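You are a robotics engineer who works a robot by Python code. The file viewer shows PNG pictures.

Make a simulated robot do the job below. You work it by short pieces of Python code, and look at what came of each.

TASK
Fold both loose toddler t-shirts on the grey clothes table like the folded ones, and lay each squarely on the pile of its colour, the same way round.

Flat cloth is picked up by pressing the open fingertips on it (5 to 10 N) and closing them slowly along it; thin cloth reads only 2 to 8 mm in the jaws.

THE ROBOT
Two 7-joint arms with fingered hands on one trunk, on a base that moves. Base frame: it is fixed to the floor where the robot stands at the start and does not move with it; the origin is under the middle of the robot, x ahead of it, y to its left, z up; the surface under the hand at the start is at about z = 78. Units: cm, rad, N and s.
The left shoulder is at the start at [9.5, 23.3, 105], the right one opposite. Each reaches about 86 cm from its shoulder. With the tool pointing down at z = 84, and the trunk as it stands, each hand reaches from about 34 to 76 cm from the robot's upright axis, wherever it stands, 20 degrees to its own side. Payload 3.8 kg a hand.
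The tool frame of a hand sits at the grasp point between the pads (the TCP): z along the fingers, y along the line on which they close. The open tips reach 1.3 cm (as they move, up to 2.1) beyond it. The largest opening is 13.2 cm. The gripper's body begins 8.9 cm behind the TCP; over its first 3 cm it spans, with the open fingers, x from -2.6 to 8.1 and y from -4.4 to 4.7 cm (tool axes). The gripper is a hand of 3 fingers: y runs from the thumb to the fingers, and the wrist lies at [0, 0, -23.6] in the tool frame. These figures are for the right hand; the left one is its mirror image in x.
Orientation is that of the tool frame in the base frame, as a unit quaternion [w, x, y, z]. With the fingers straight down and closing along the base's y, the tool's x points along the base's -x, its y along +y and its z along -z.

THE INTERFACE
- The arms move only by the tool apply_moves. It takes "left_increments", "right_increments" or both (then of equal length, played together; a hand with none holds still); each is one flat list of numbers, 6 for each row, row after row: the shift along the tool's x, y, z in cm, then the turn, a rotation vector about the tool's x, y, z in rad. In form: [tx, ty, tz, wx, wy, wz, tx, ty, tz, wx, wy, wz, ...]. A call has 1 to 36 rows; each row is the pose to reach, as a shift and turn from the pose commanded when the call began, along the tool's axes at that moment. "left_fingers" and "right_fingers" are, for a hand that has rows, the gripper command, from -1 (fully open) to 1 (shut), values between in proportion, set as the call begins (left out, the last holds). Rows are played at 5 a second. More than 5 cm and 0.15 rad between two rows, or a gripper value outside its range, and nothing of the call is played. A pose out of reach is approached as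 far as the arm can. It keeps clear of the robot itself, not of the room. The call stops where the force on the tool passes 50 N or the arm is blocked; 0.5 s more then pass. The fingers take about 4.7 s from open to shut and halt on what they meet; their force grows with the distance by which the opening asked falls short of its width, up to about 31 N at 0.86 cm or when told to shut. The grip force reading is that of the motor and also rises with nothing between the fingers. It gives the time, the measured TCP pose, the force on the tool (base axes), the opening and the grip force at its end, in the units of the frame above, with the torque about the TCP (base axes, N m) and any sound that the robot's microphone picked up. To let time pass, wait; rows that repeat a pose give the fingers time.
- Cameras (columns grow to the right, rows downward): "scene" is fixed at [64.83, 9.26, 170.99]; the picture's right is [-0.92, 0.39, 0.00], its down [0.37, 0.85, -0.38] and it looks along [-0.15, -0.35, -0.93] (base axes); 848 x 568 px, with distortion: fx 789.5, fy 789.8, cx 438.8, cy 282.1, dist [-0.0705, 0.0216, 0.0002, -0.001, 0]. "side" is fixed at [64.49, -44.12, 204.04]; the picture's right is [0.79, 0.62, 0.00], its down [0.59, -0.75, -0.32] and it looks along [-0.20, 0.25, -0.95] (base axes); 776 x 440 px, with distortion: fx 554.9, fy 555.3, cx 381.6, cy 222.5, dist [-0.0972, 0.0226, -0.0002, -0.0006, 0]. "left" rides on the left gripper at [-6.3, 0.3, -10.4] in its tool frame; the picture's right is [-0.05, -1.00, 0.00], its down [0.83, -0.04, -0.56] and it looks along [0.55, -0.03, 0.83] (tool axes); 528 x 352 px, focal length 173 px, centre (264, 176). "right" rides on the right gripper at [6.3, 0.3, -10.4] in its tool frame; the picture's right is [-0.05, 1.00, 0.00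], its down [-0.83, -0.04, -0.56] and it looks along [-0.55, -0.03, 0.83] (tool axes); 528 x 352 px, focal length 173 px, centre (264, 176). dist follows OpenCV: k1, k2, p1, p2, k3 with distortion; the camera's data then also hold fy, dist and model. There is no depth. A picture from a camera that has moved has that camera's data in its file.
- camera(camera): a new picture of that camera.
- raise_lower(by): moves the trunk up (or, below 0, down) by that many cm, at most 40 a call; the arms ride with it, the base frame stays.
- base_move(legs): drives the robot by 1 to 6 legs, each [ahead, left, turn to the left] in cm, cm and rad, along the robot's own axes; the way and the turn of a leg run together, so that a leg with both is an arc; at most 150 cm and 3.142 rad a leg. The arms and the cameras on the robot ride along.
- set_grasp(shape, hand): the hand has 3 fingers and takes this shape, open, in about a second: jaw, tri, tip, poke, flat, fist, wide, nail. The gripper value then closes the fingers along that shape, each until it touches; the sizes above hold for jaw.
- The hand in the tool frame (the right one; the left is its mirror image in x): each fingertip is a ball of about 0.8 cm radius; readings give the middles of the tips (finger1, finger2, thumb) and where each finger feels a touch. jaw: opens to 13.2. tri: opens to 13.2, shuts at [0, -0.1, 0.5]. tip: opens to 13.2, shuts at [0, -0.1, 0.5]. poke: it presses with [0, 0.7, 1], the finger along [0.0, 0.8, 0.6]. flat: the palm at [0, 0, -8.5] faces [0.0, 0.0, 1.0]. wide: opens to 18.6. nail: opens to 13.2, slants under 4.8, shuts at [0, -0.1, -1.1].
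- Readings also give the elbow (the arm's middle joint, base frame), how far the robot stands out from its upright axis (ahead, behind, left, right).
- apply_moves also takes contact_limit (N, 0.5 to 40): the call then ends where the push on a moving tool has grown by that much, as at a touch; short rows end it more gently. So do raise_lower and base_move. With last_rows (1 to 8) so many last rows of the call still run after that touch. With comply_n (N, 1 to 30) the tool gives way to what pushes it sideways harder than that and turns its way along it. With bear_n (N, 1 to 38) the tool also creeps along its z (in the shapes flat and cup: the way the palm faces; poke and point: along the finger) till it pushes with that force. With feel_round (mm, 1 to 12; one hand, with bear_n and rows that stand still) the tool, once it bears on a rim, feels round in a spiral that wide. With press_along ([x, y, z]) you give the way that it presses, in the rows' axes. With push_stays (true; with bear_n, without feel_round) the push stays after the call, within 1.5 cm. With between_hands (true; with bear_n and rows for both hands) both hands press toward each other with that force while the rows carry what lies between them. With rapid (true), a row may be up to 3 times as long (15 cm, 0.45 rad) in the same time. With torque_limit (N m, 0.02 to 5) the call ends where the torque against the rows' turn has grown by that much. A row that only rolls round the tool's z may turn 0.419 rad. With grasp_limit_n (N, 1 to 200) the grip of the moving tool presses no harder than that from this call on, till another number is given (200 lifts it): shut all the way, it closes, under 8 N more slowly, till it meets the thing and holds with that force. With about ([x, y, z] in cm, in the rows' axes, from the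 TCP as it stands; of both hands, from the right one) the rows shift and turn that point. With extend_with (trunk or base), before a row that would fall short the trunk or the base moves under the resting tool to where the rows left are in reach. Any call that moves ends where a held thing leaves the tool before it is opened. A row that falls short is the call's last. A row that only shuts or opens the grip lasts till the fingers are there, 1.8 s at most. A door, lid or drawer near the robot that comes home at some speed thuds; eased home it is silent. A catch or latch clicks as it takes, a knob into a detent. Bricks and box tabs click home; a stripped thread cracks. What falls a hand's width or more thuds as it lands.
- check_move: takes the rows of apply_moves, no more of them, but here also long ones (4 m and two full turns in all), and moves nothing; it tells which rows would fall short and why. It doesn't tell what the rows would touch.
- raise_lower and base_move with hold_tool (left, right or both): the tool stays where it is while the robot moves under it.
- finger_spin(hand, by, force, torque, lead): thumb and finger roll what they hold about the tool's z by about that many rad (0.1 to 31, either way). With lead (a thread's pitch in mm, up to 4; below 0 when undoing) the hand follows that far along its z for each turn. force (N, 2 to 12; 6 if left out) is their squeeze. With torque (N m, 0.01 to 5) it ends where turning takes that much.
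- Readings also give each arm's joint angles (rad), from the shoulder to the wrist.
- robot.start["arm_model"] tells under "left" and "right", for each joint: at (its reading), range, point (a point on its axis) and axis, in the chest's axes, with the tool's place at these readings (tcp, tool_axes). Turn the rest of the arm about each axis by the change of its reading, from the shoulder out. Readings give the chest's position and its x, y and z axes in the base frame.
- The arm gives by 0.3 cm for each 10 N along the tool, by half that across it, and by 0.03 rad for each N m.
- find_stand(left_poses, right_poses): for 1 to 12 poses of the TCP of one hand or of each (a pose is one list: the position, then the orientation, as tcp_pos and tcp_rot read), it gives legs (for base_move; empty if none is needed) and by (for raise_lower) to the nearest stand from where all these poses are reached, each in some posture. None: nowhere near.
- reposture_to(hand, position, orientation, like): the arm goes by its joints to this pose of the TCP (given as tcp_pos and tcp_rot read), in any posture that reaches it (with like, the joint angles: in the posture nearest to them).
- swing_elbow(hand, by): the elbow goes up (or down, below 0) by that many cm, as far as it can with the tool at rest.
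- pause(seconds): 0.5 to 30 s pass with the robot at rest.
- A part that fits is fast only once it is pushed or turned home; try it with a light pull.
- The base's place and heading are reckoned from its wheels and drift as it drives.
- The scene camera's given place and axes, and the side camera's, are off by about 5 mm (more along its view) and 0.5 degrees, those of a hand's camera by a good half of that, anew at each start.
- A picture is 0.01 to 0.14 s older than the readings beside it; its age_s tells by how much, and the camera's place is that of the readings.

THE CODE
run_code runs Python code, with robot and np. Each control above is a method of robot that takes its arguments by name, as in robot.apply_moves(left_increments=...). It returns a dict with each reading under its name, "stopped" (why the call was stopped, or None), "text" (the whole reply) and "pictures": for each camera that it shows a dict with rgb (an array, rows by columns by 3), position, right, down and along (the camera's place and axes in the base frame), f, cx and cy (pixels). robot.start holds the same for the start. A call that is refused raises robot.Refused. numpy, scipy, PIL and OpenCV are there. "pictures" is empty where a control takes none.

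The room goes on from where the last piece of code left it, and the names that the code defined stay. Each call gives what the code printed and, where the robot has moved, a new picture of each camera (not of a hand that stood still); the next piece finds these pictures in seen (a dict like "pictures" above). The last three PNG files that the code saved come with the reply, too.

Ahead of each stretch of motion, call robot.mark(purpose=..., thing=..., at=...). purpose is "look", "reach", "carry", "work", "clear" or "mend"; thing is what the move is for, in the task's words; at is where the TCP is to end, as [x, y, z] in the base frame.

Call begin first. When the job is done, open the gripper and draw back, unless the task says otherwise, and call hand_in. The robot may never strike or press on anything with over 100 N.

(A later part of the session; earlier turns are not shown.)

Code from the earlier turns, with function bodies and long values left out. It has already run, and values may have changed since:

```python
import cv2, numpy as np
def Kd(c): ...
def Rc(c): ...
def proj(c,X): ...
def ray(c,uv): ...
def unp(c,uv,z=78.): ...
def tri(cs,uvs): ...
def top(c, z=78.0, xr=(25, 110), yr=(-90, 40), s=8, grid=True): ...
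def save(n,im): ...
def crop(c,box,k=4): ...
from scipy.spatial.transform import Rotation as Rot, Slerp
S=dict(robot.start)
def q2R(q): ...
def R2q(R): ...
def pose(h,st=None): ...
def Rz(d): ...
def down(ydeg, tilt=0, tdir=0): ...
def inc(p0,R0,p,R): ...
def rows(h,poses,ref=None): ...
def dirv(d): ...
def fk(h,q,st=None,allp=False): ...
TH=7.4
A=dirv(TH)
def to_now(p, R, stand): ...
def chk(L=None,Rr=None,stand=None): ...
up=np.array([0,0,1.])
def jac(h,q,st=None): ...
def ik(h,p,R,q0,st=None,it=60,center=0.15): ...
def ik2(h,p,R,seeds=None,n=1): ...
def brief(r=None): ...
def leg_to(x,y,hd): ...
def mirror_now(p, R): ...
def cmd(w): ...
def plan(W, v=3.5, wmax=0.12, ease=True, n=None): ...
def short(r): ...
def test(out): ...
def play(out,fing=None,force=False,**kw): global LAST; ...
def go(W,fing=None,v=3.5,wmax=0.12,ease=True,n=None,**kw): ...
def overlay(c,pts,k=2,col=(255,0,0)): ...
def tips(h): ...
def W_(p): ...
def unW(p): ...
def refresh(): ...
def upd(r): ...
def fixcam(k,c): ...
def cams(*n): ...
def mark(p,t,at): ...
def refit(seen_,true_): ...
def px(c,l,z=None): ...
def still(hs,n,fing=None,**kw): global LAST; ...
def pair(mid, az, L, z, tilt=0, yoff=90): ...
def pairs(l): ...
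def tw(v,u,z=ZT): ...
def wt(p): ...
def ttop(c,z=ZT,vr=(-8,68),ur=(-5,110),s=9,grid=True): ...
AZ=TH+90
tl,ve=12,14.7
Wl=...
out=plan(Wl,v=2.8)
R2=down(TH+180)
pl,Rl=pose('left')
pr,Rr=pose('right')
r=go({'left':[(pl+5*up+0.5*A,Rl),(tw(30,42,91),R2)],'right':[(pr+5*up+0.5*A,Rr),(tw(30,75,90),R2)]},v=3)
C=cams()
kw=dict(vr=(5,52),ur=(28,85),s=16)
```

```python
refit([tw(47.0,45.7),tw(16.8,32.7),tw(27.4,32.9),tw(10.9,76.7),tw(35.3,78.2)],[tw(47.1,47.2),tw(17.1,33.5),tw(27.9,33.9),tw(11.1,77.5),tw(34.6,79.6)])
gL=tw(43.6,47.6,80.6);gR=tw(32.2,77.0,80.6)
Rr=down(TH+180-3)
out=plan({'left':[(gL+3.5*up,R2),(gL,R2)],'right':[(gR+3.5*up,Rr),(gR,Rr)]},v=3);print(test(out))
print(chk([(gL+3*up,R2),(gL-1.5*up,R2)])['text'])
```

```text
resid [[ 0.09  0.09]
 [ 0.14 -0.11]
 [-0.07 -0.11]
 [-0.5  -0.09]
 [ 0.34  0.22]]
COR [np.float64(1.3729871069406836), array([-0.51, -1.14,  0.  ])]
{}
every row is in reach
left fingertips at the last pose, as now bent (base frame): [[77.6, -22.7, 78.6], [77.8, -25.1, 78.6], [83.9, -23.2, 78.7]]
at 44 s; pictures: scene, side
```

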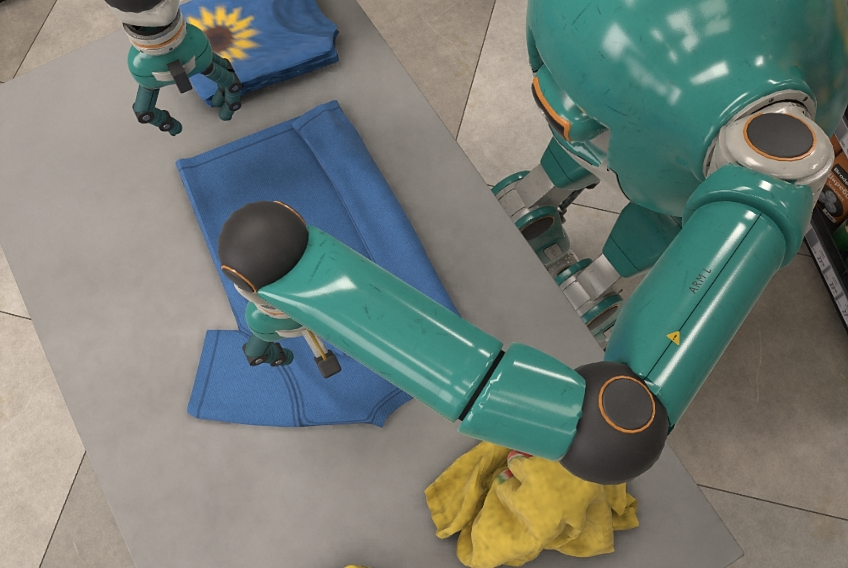

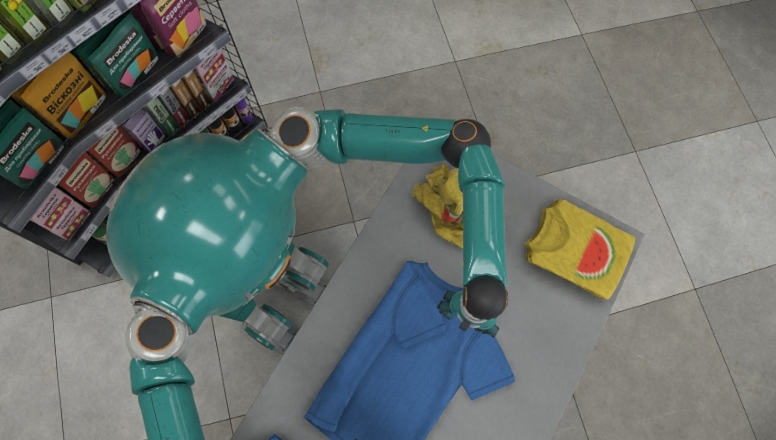

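```python
mark('reach','blue t-shirt',gL)
r=play(out,{'left':3.6,'right':3.6})
r=still(['left','right'],5,bear_n=6);brief(r)
print(wt(pose('left')[0]),wt(pose('right')[0]))
```

```text
left [ 80.8  -22.75  79.66] F [-0.1, 0.2, 5.0] w 3.62 g 0.0 q [ 2.07  0.45 -1.36  0.58 -1.52  1.54  0.57]
right [ 73.24 -53.31  79.44] F [0.4, -0.2, 1.6] w 3.49 g 0.0 q [ 1.77  1.14 -1.15  1.6   1.55 -1.58 -2.22]
base [14.01, -38.81, 0.135] t 47.4
[43.57 47.66 79.66] [32.14 76.99 79.44]
at 47 s; pictures: scene, right, left, side
```

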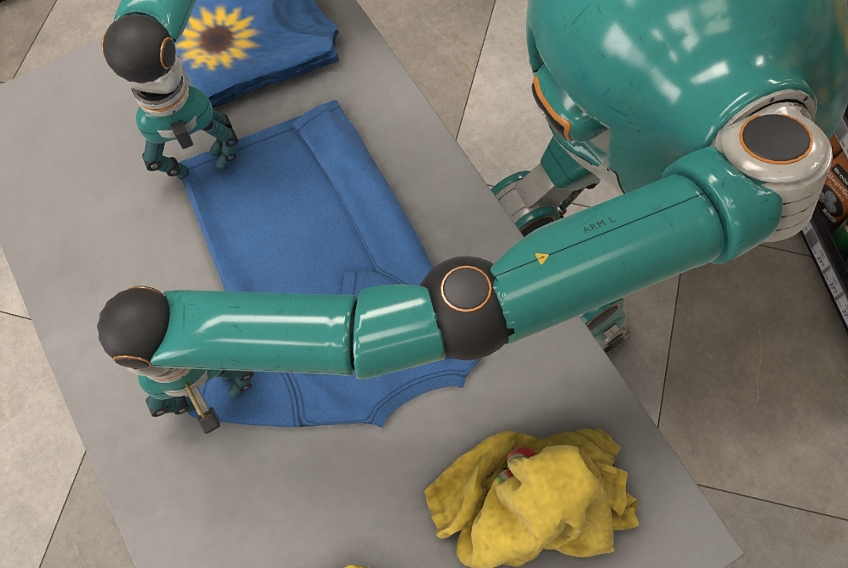

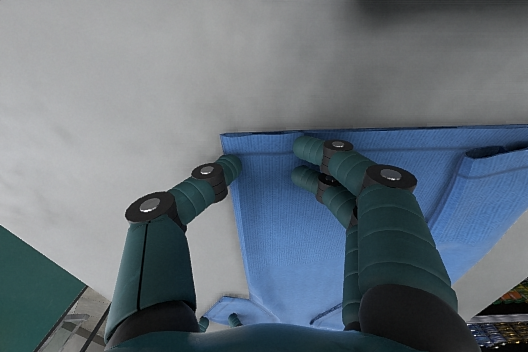

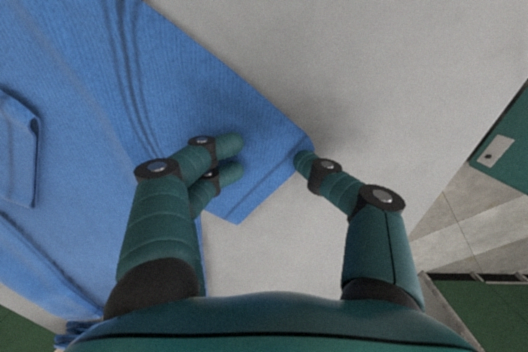

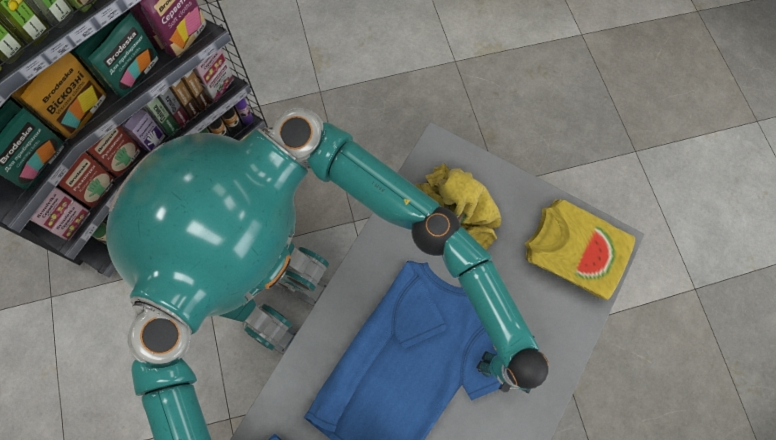

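```python
def pinch(hs,side=1,pre=3,bear=6,n=None):
    # side: +1 the two fingers stay where they are, -1 the thumb stays, 0 both move
    if pre: still(hs,pre,bear_n=bear)
    a={};w=max(S[h+'_width'] for h in hs);N=n or int(np.ceil(w/0.56))+3
    for h in hs:
        s=side[h] if isinstance(side,dict) else side
        ww=S[h+'_width']
        a[h+'_increments']=[x for i in range(1,N+1) for x in (0,float(s*min(0.28*i,ww/2)),0,0,0,0)]
        a[h+'_fingers']=1.0
    global LAST
    LAST=r=upd(robot.apply_moves(**a,bear_n=bear));return r
r=pinch(['left','right'],1);brief(r)
print(wt(pose('left')[0]),wt(pose('right')[0]))
C=cams()
save('a.png',np.vstack([crop(C['right'],(170,100,370,230),5),crop(C['left'],(170,100,370,230),5)]))
```

```text
left [ 78.99 -22.98  79.72] F [0.2, -0.3, 6.2] w 0.0 g 31.1 q [ 2.05  0.55 -1.36  0.8  -1.52  1.53  0.69]
right [ 71.48 -53.35  79.38] F [0.0, 0.6, 5.6] w 0.0 g 31.0 q [ 1.76  1.17 -1.13  1.68  1.55 -1.57 -2.17]
base [14.01, -38.81, 0.135] t 50.8
[41.75 47.66 79.72] [30.39 76.8  79.38]
at 53 s; pictures: scene, right, left, side, a.png
```

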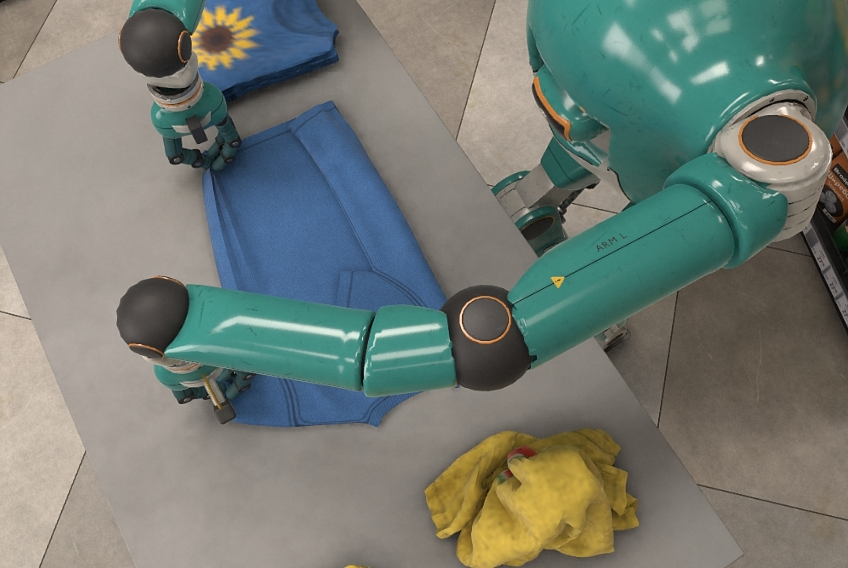

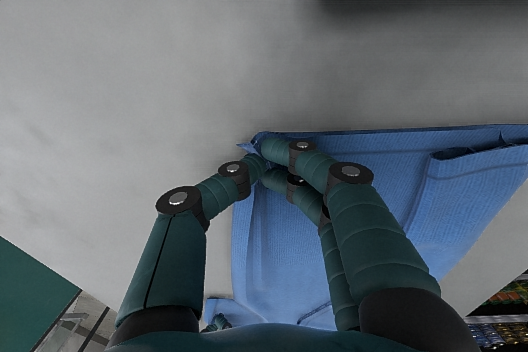

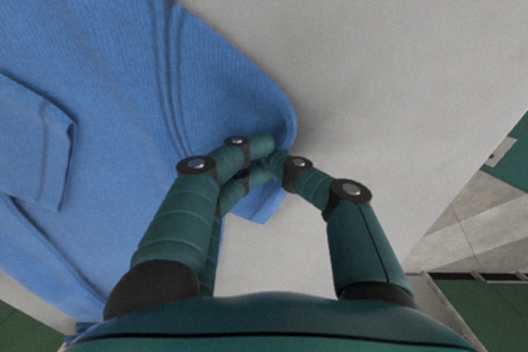

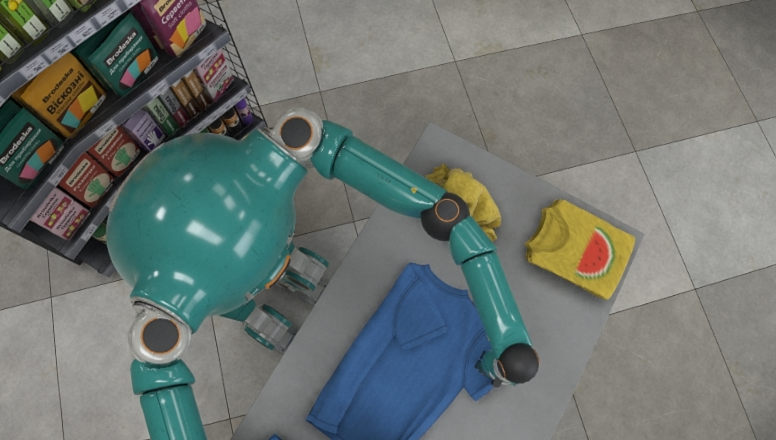

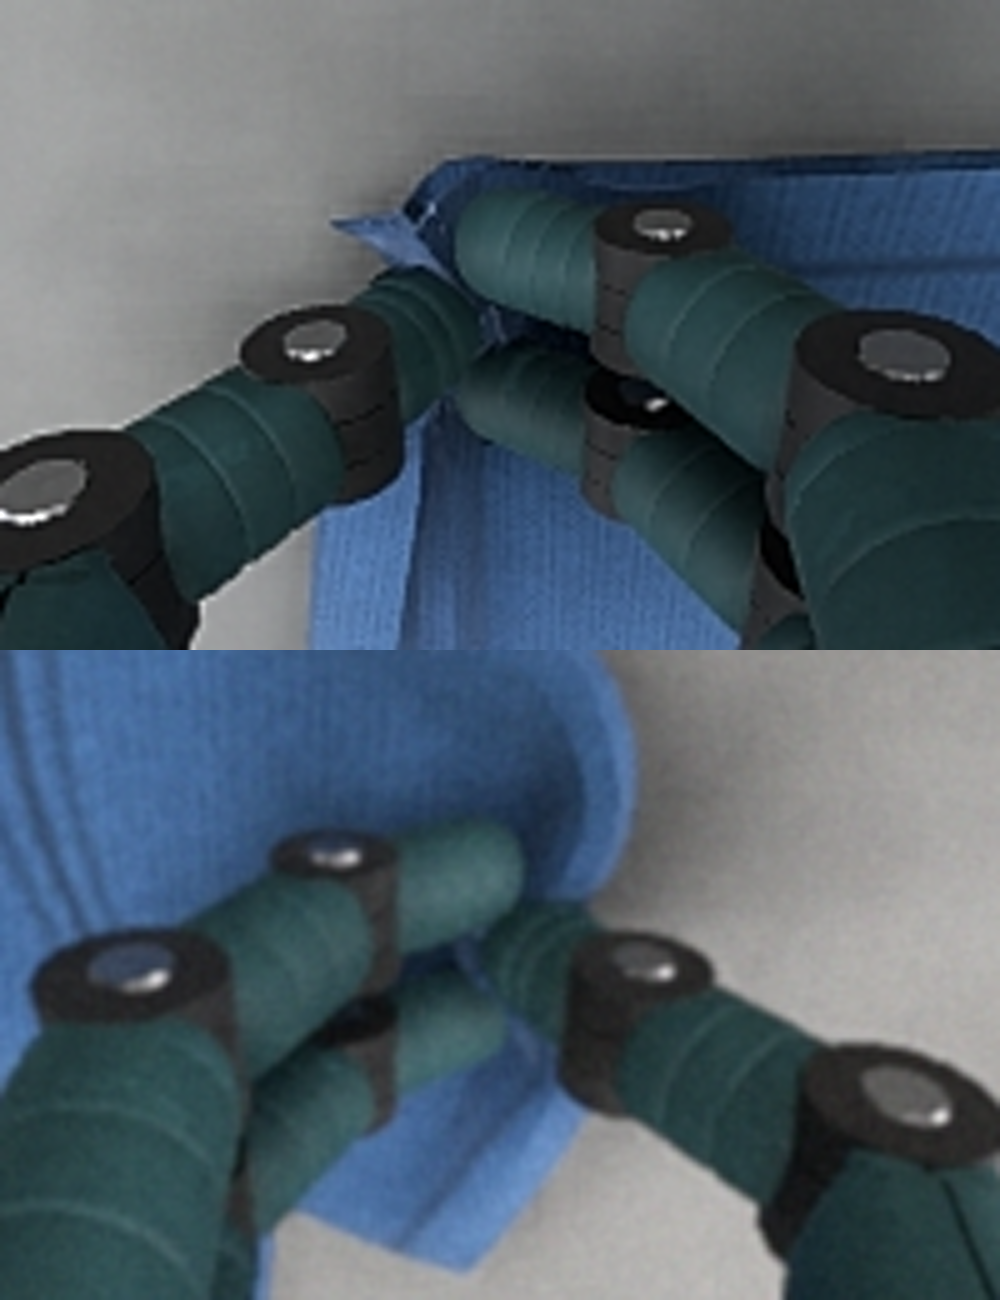

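```python
def D(yaw=0,tilt=0): return down(TH+180+yaw,tilt,TH+yaw)
mark('work','blue t-shirt',tw(19.5,45.7,81.3))
r=go({'left':[(tw(39.2,47.4,84.3),D(-1,6)),(tw(32,46.8,88),D(-4,15))],'right':[(tw(29.9,76.8,81.8),D(-3,7)),(tw(28.3,76.6,83),D(-4,18))]},v=2);brief(r)
```

```text
left [ 69.19 -23.43  87.68] F [0.6, 0.0, 0.1] w 0.0 g 31.4 q [ 2.11  0.96 -1.32  1.75 -1.65  1.49  1.2 ]
right [ 69.4  -53.47  82.68] F [-0.9, 0.7, -0.5] w 0.0 g 31.2 q [ 1.73  1.33 -1.09  2.09  1.32 -1.48 -1.89]
base [14.01, -38.81, 0.135] t 56.8
at 57 s; pictures: scene, right, left, side
```

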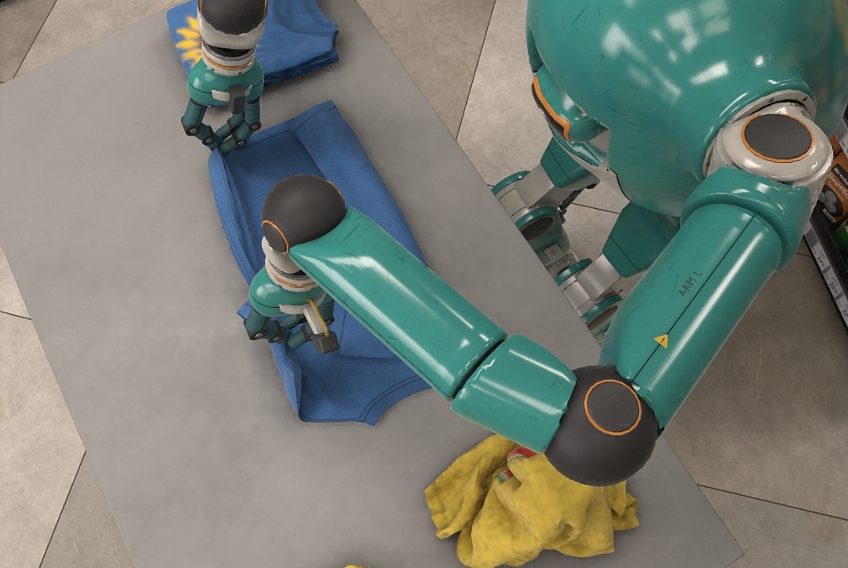

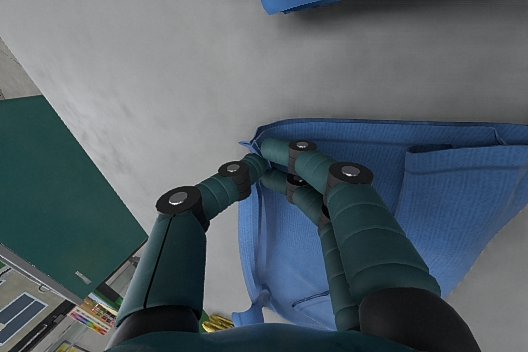

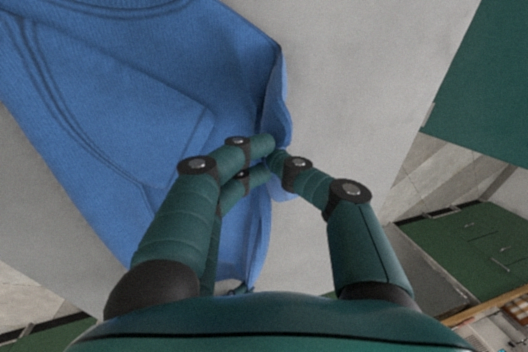

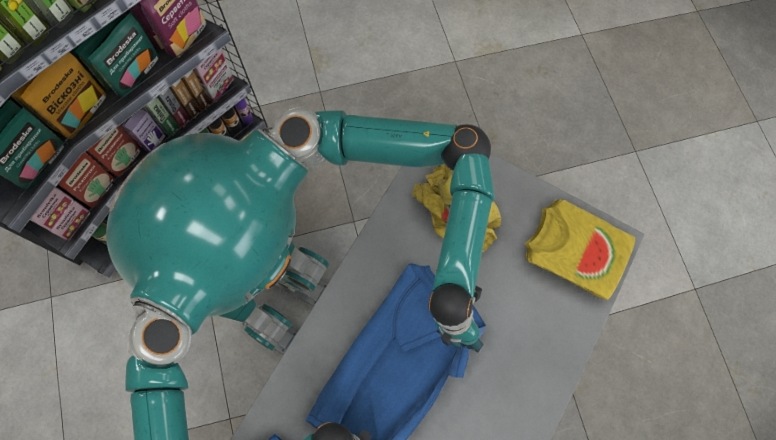

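```python
r=go({'left':[(tw(24,46.1,85.8),D(-6,22)),(tw(19.3,45.7,81.6),D(-7,22))],'right':[(tw(26,76.4,82.4),D(-6,30)),(tw(24.9,76.2,81.3),D(-7,35))]},v=2);brief(r)
C=cams()
kw=dict(vr=(5,45),ur=(28,85),s=16)
save('a.png',np.vstack([ttop(C['scene'],78.6,**kw),ttop(C['side'],78.6,**kw)]))
```

```text
left [ 56.46 -23.81  81.55] F [0.9, 0.2, 0.4] w 0.0 g 30.9 q [ 2.    1.08 -1.4   2.37 -1.95  1.46  1.66]
right [ 65.99 -53.45  81.33] F [-1.5, 1.5, -1.4] w 0.0 g 31.2 q [ 1.62  1.37 -1.14  2.43  0.88 -1.51 -1.52]
base [14.01, -38.81, 0.135] t 64.0
at 65 s; pictures: scene, right, left, side, a.png
```

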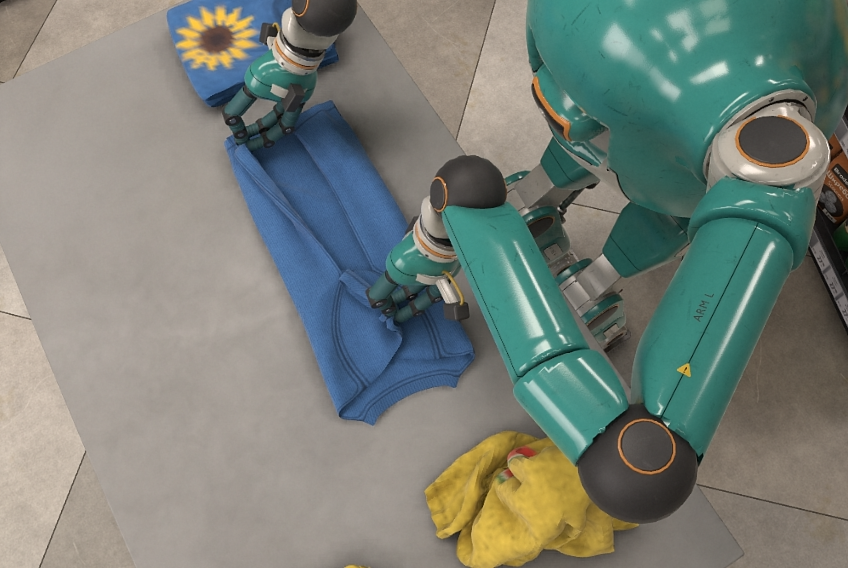

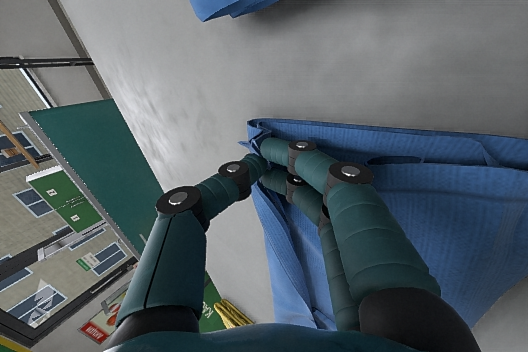

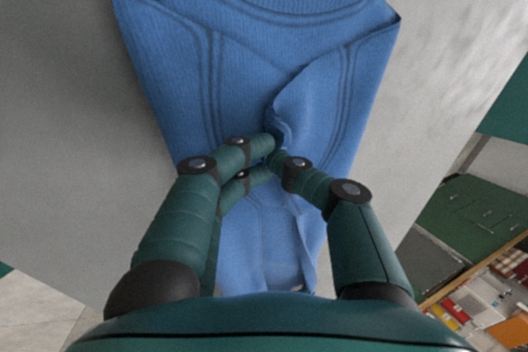

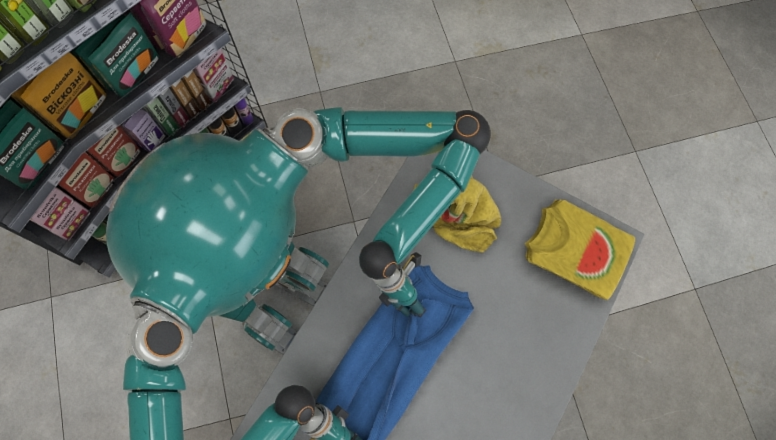

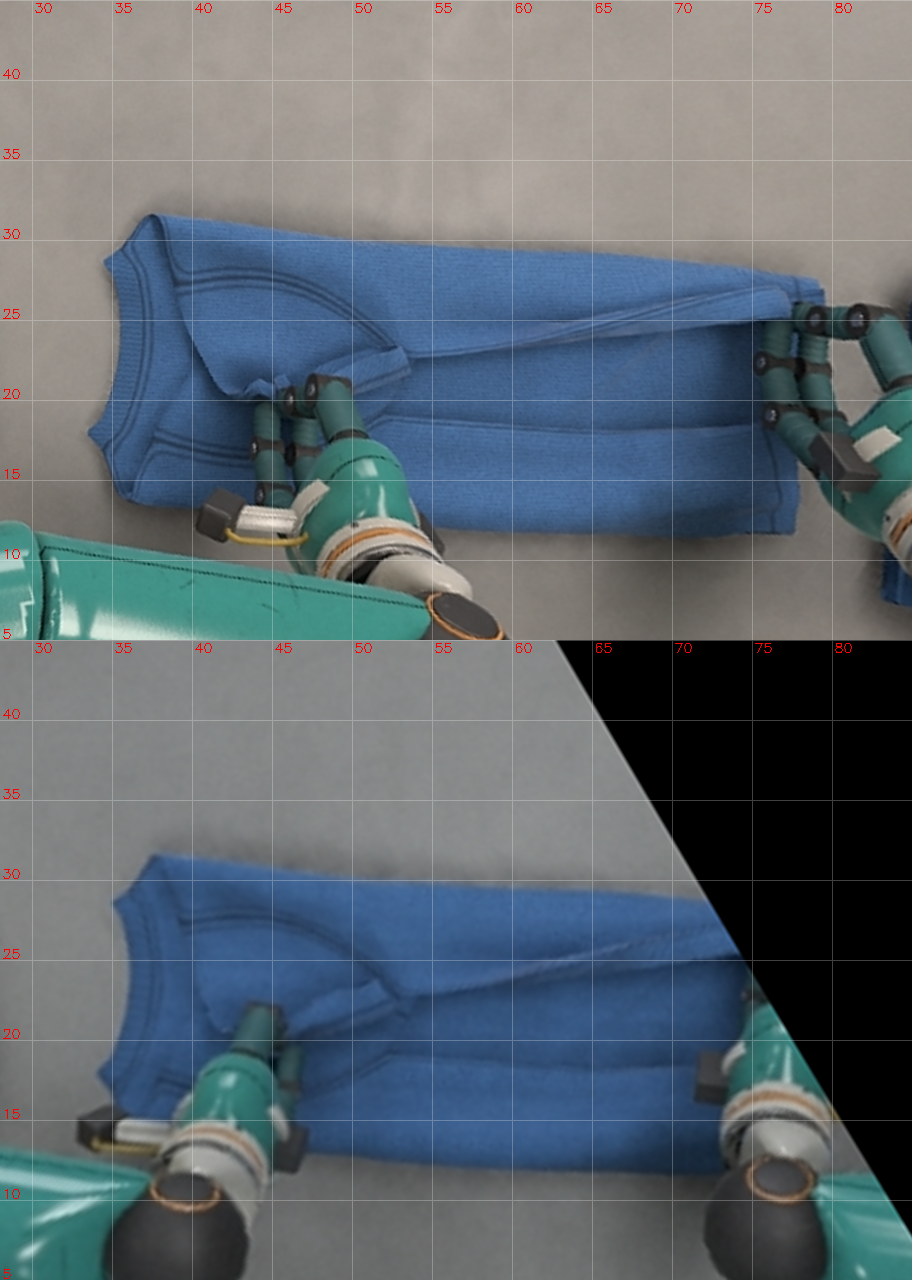

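```python
mark('clear','blue t-shirt',tw(17,44,90))
o1=plan({'left':[(tw(16.3,45.4,81.6),D(-7,12))],'right':[(tw(20.8,75.8,81.3),D(-7,24))]},n=9)
r=play(o1,{'left':4.5,'right':4.5})
r=go({'left':[(tw(16.5,45,86),D(-10,8)),(tw(24,38,93),D(-55,0))],'right':[(tw(20.5,75.5,86),D(-10,16)),(tw(17,66,93),D(-55,0))]},v=3);brief(r)
C=cams()
save('a.png',np.vstack([ttop(C['scene'],78.6,**kw),ttop(C['side'],78.6,**kw)]))
```

```text
left [ 60.14 -15.63  92.97] F [0.3, -0.1, 0.5] w 4.57 g 0.0 q [ 2.09  1.21 -1.17  1.86 -1.31  1.72  0.2 ]
right [ 56.86 -44.32  93.01] F [0.2, -0.1, 0.0] w 4.61 g 0.1 q [ 2.05  1.09 -1.02  2.08  1.85 -1.78 -0.67]
base [14.01, -38.81, 0.135] t 69.7
at 70 s; pictures: scene, right, left, side, a.png
```

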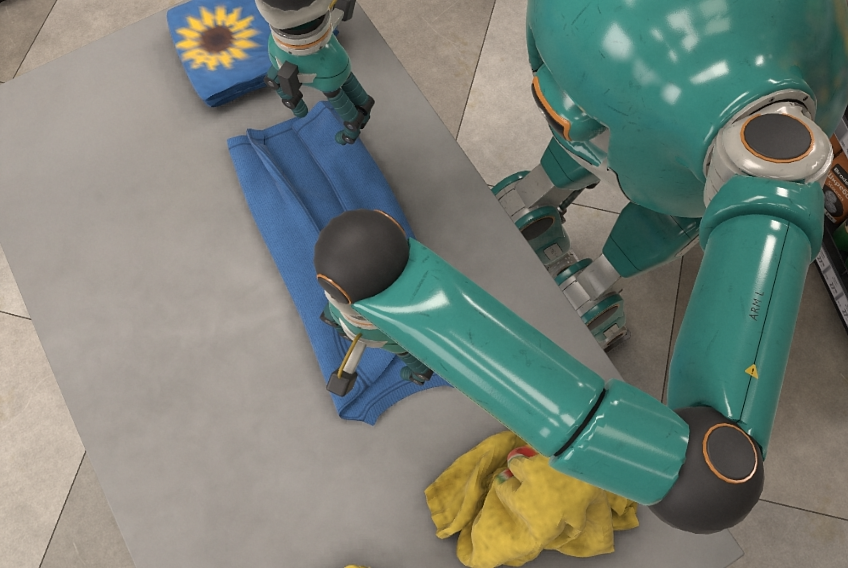

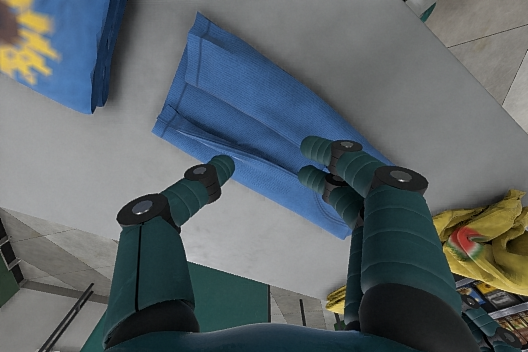

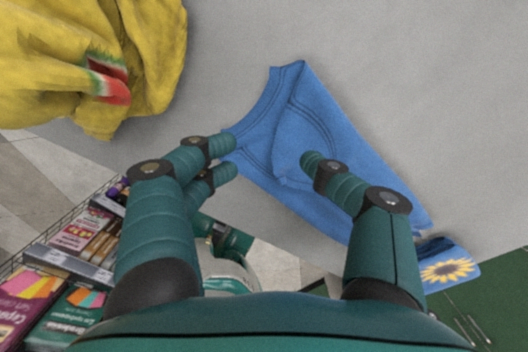

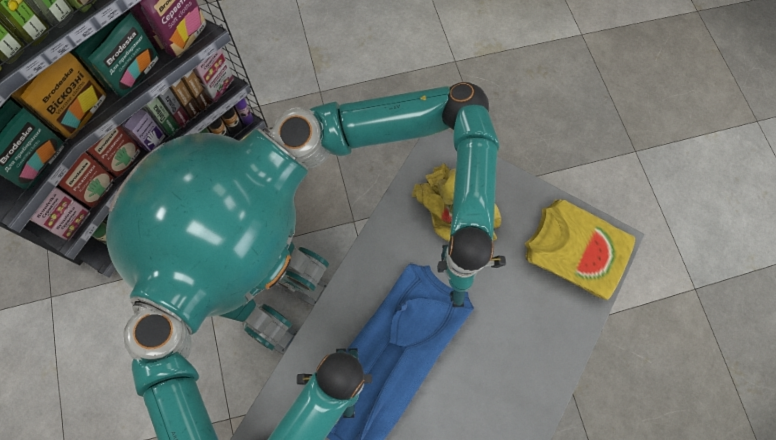

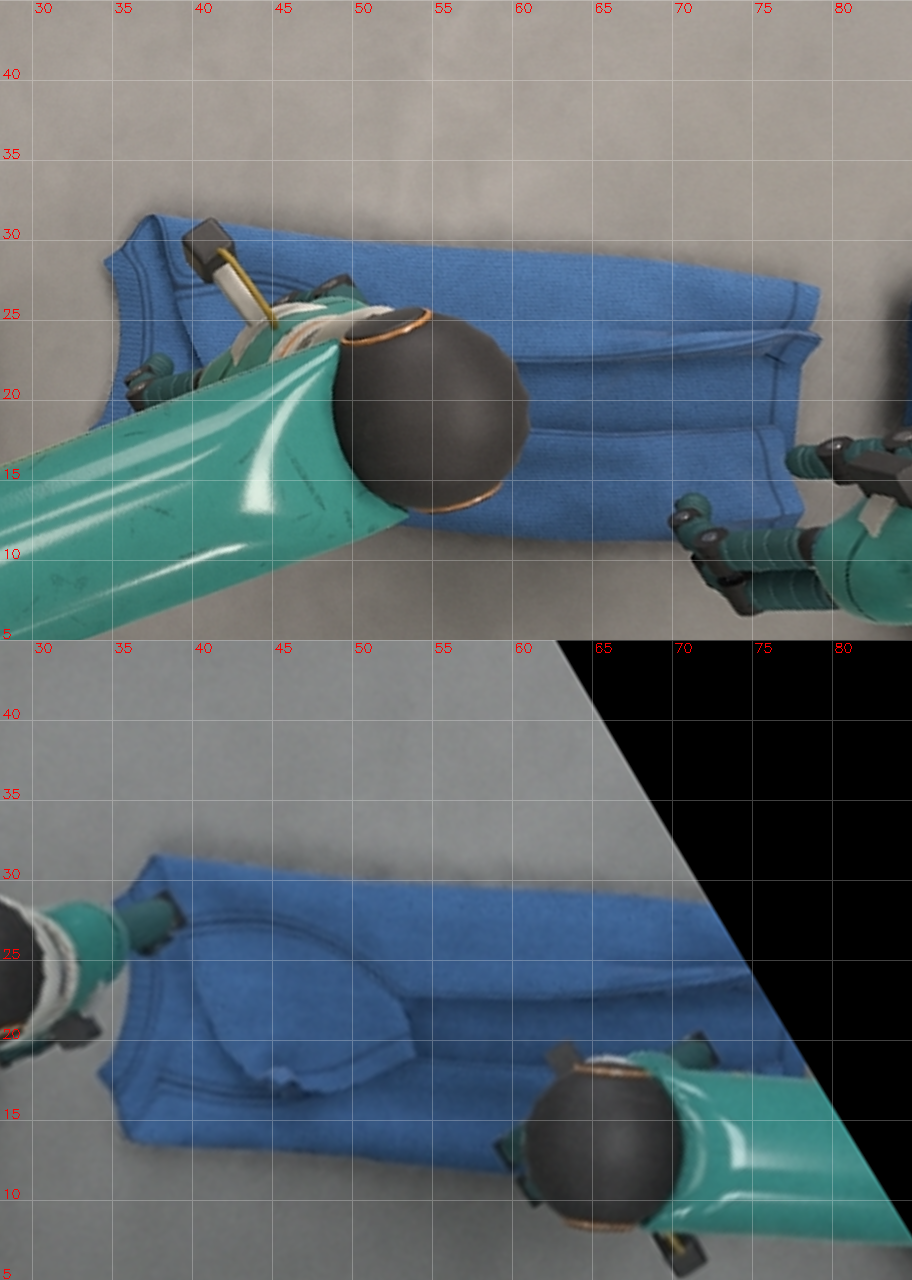

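```python
save('a.png',np.vstack([crop(C['right'],(130,0,380,230),4),crop(C['left'],(170,40,420,250),4)]))
save('b.png',crop(C['side'],(370,250,490,370),8))
def half_pose(v,u,z,yaw,lean,out):
    # closing along the strip (fingers toward the neck end); lean: fingers toward the neck side; out: wrist leaned away from the robot
    R=down(TH+90+yaw,lean,TH+90+yaw)
    R=Rot.from_rotvec(dirv(TH+90+yaw)*np.radians(out))*R
    return tw(v,u,z),R
for ot in (0,5,8):
    W={'left':[half_pose(29,38,85,-5,0,ot),half_pose(29,38,79.5,-5,0,ot),half_pose(28.5,45,88,-5,5,ot),half_pose(27.5,57,93,-5,12,ot),half_pose(26.5,69,88,-5,22,ot),half_pose(26,75,82.5,-5,28,ot)],
       'right':[half_pose(16,39,88,-5,0,-ot),half_pose(16,37,79.5,-5,0,-ot),half_pose(15.5,44,88,-5,5,-ot),half_pose(14.5,56,93,-5,12,-ot),half_pose(13.5,68,88,-5,22,-ot),half_pose(13,74,82.5,-5,28,-ot)]}
    print(ot,W['left'][0][1].apply([0,0,-23.6])@A,test(plan(W)))
```

```text
0 0.0 {'left hand would fall short': 'row 23, 24, 25, 26 (row 23: the arm is stretched; short by 0.9 cm and 0.017 rad; no clear posture reaches the last pose from here; it does with the base 0.0 cm ahead and -20.0 to the left; with extend_with the robot looks for a place from which the rows are in reach)'}
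5 2.0490484964697786 {'left hand would fall short': 'row 23, 24, 25, 26 (row 23: the arm is stretched; short by 2.9 cm and 0.035 rad; no clear posture reaches the last pose from here; it does with the base 0.0 cm ahead and -20.0 to the left; with extend_with the robot looks for a place from which the rows are in reach)'}
8 3.2719867249243455 {'left hand would fall short': 'row 22, 23, 24, 25, 26 (row 22: the arm is stretched; short by 0.9 cm and 0.017 rad; no clear posture reaches the last pose from here; it does with the base 0.0 cm ahead and -20.0 to the left; with extend_with the robot looks for a place from which the rows are in reach)'}
at 70 s; pictures: scene, side, a.png, b.png
```

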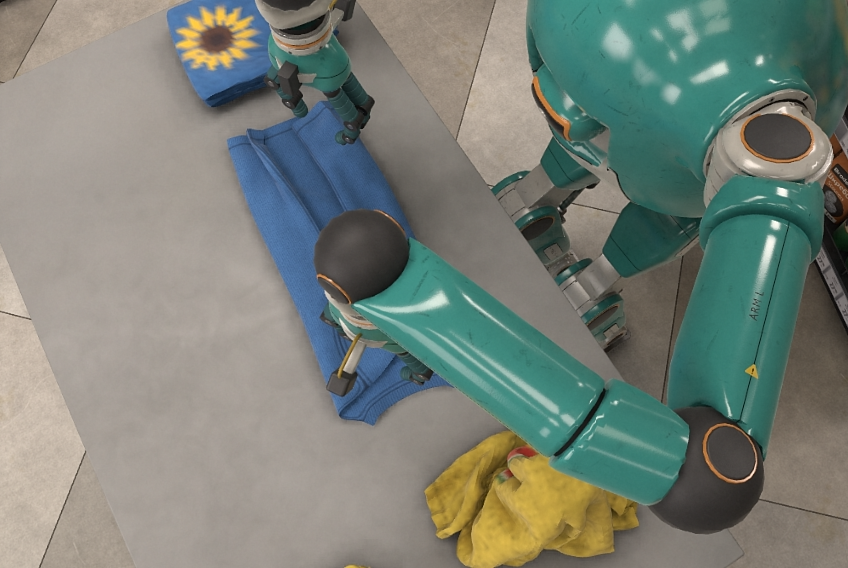

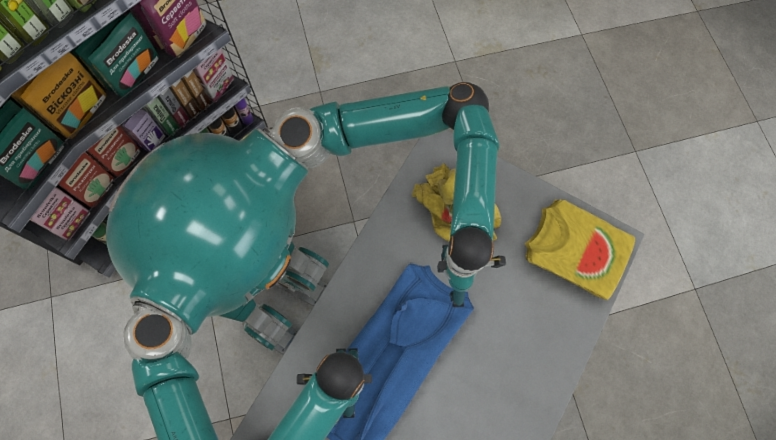

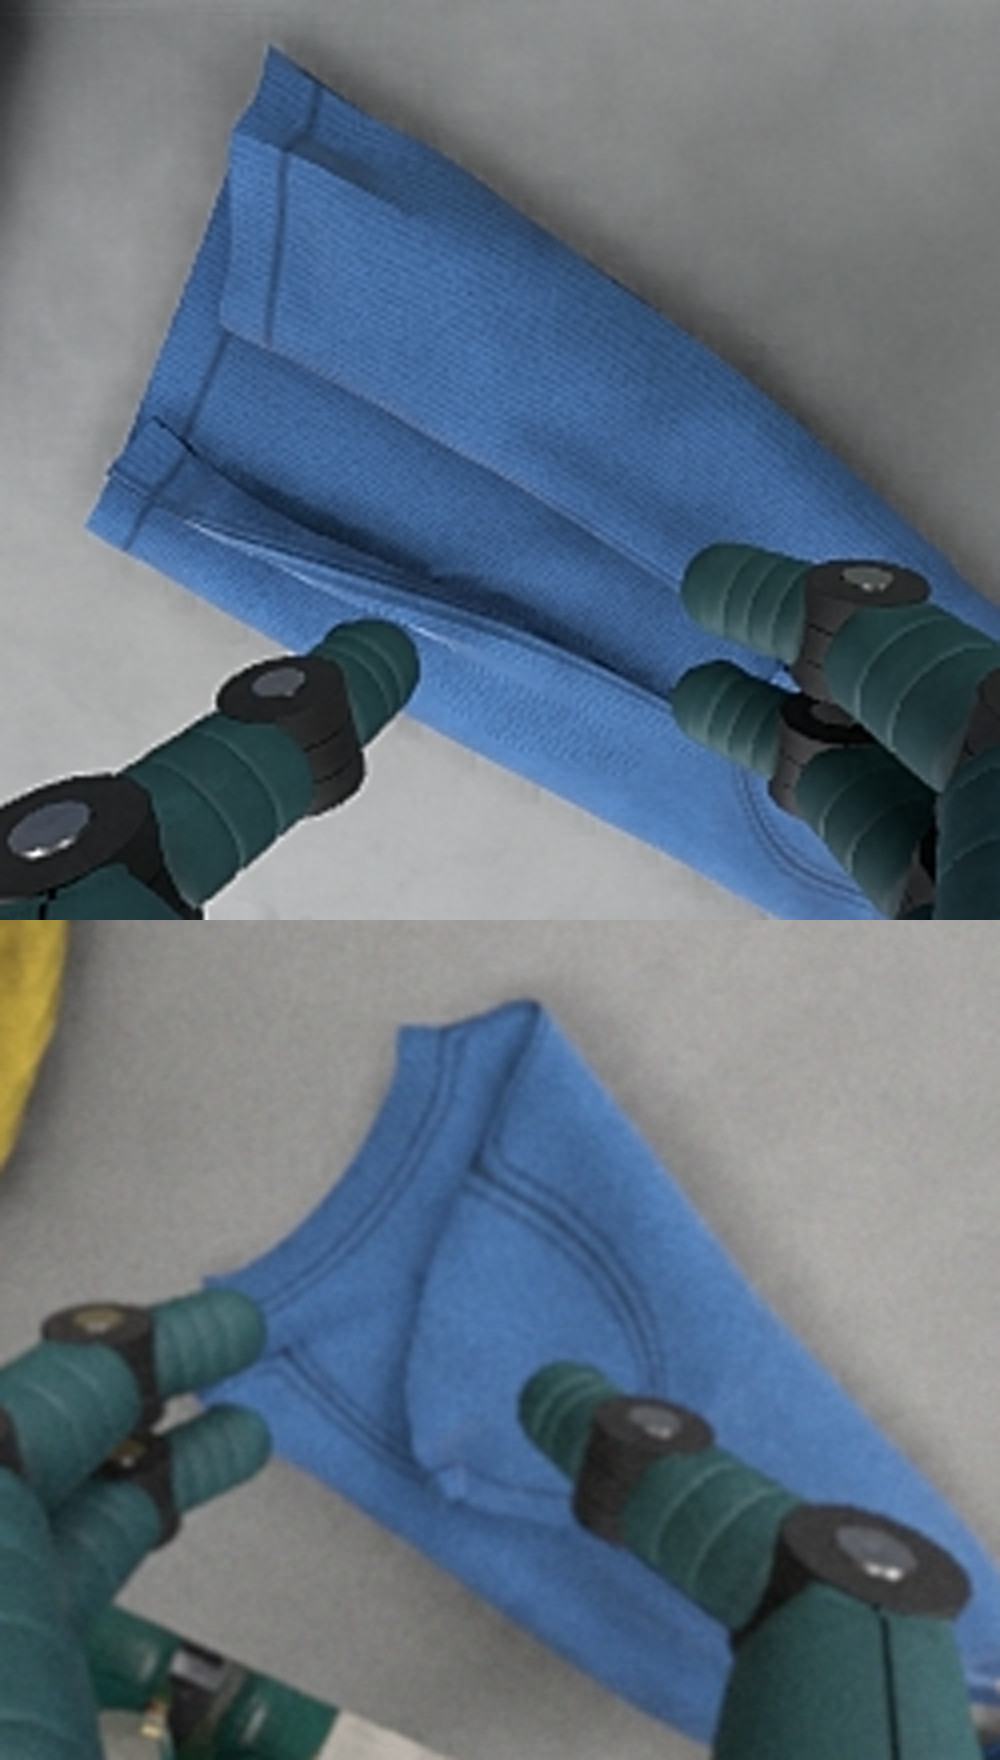

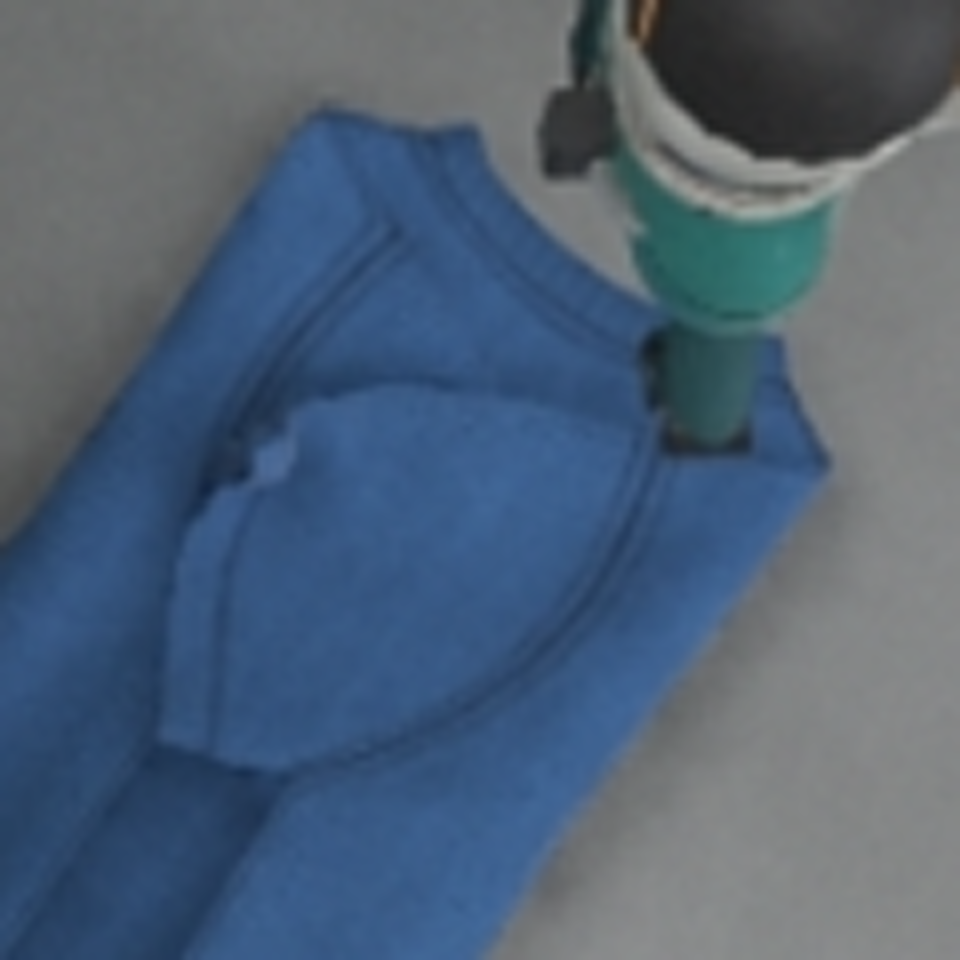

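```python
c0=np.array([23.2,34.1]);ang=-5.05
es=np.array([np.sin(np.radians(ang)),np.cos(np.radians(ang))]);et=np.array([es[1],-es[0]])
def hp(s,t,z,lean=0,ot=4):
    v,u=c0+s*es+t*et
    return half_pose(v,u,z,ang,lean,ot*np.sign(t))
W={'left':[hp(3.7,6.9,87),hp(3.7,6.9,83.5),hp(3.7,6.9,80.8)],'right':[hp(9,-8,89),hp(4,-7.1,83.5),hp(3.6,-7.1,80.8)]}
out=plan(W,v=3.5);print(len(out['left']),test(out))
mark('reach','blue t-shirt',W['left'][-1][0])
r=play(out,{'left':3.7,'right':3.7});brief(r)
C=cams()
save('a.png',np.vstack([ttop(C['left'],78.6,vr=(8,38),ur=(28,58),s=20),ttop(C['right'],78.6,vr=(8,38),ur=(28,58),s=20)]))
```

```text
12 {}
left [ 65.93 -15.29  80.79] F [0.2, 0.1, 0.1] w 3.67 g 0.1 q [ 1.91  1.04 -1.26  1.61 -1.49  1.6  -0.66]
right [ 51.72 -15.82  80.88] F [0.1, -0.2, -0.1] w 3.64 g 0.1 q [ 2.19  0.2  -1.37  1.44  1.56 -1.53  0.23]
base [14.01, -38.81, 0.135] t 72.4
at 72 s; pictures: scene, right, left, side, a.png
```

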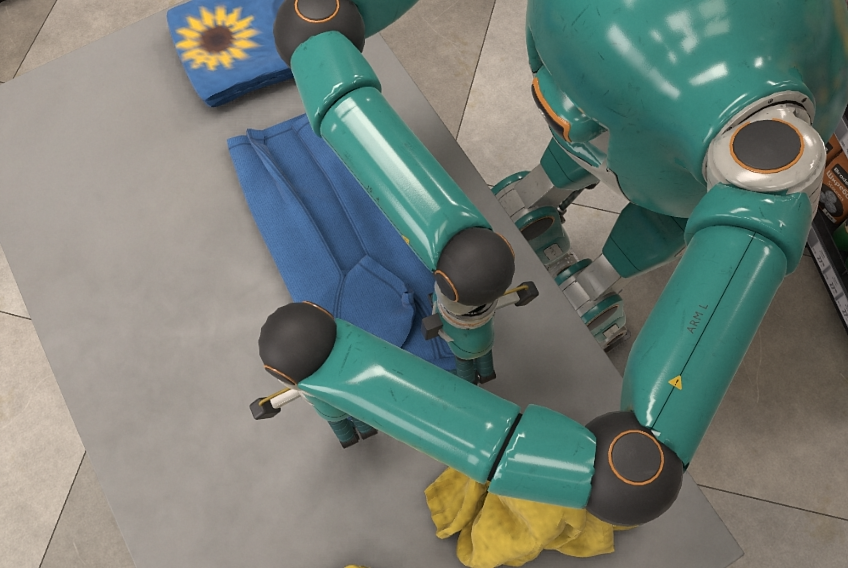

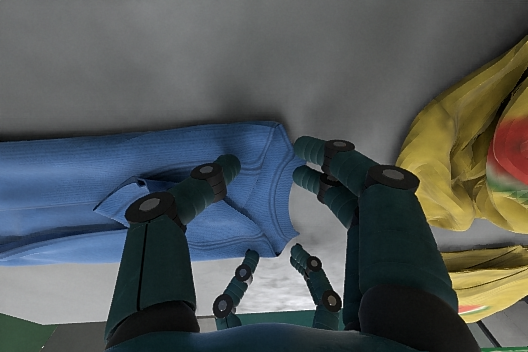

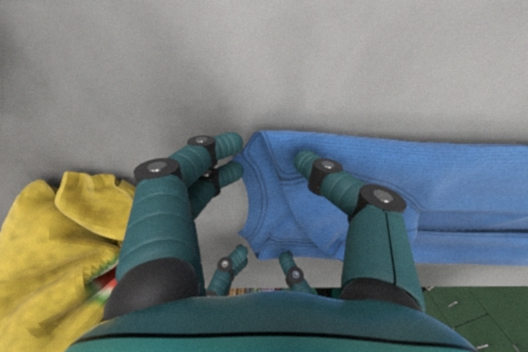

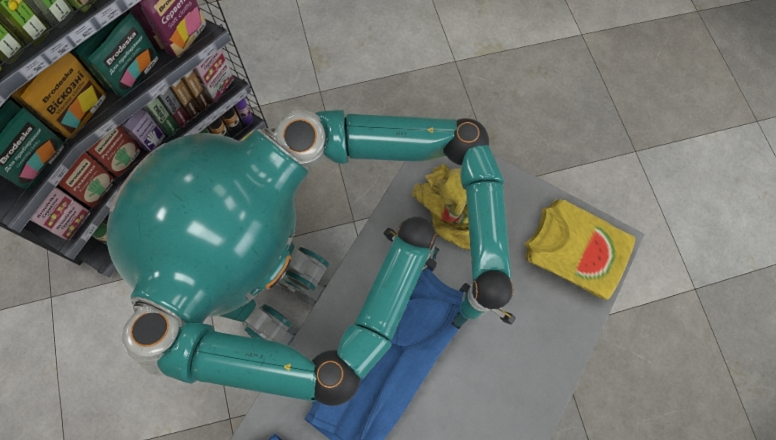

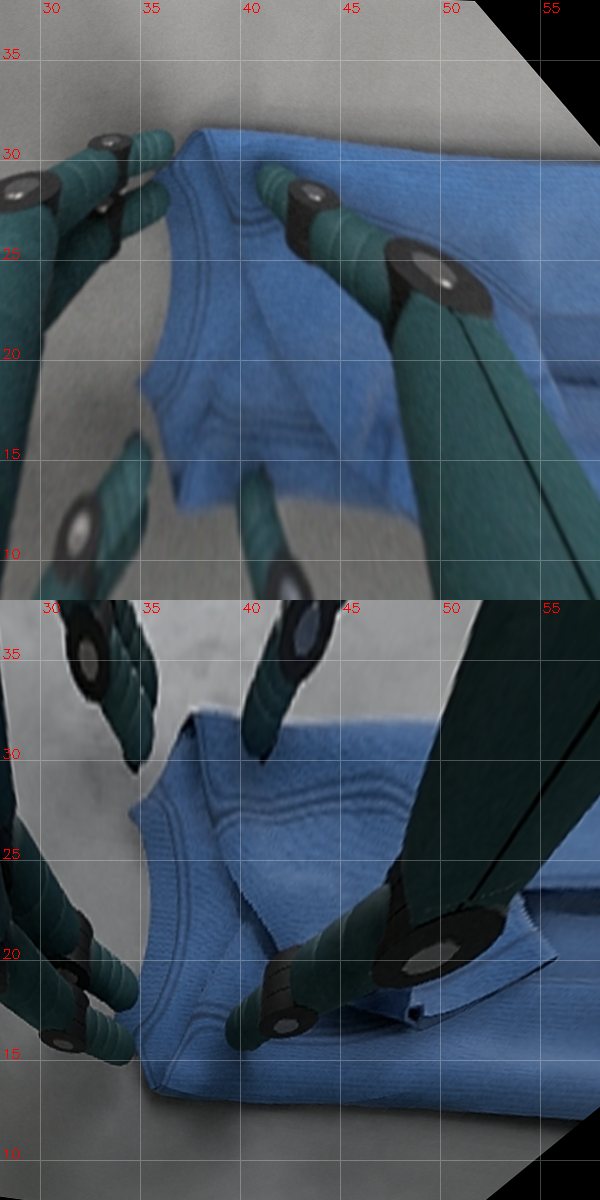

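```python
r=still(['left','right'],7,bear_n=6);brief(r)
r=pinch(['left','right'],-1,pre=0 if min(S['left_wrist_force'][2],S['right_wrist_force'][2])>4.5 else 3);brief(r)
print(wt(pose('left')[0]),wt(pose('right')[0]))
C=cams()
save('a.png',np.vstack([crop(C['right'],(170,100,370,290),4),crop(C['left'],(170,100,370,290),4)]))
```

```text
left [ 65.87 -15.37  79.89] F [0.2, 0.1, 5.2] w 3.71 g 0.1 q [ 1.89  1.04 -1.26  1.61 -1.5   1.58 -0.66]
right [ 51.84 -15.85  79.51] F [-0.2, -0.3, 5.1] w 3.67 g 0.0 q [ 2.17  0.2  -1.38  1.43  1.54 -1.52  0.22]
base [14.01, -38.81, 0.135] t 74.1
left [ 65.93 -17.19  79.83] F [-0.1, 0.8, 3.9] w 0.0 g 30.3 q [ 1.91  1.   -1.26  1.61 -1.51  1.59 -0.62]
right [ 51.97 -17.67  79.46] F [0.5, -0.2, 4.5] w 0.0 g 31.0 q [ 2.15  0.25 -1.38  1.52  1.53 -1.52  0.25]
base [14.02, -38.82, 0.135] t 76.6
[29.55 40.23 79.83] [15.64 38.9  79.46]
at 77 s; pictures: scene, right, left, side, a.png
```

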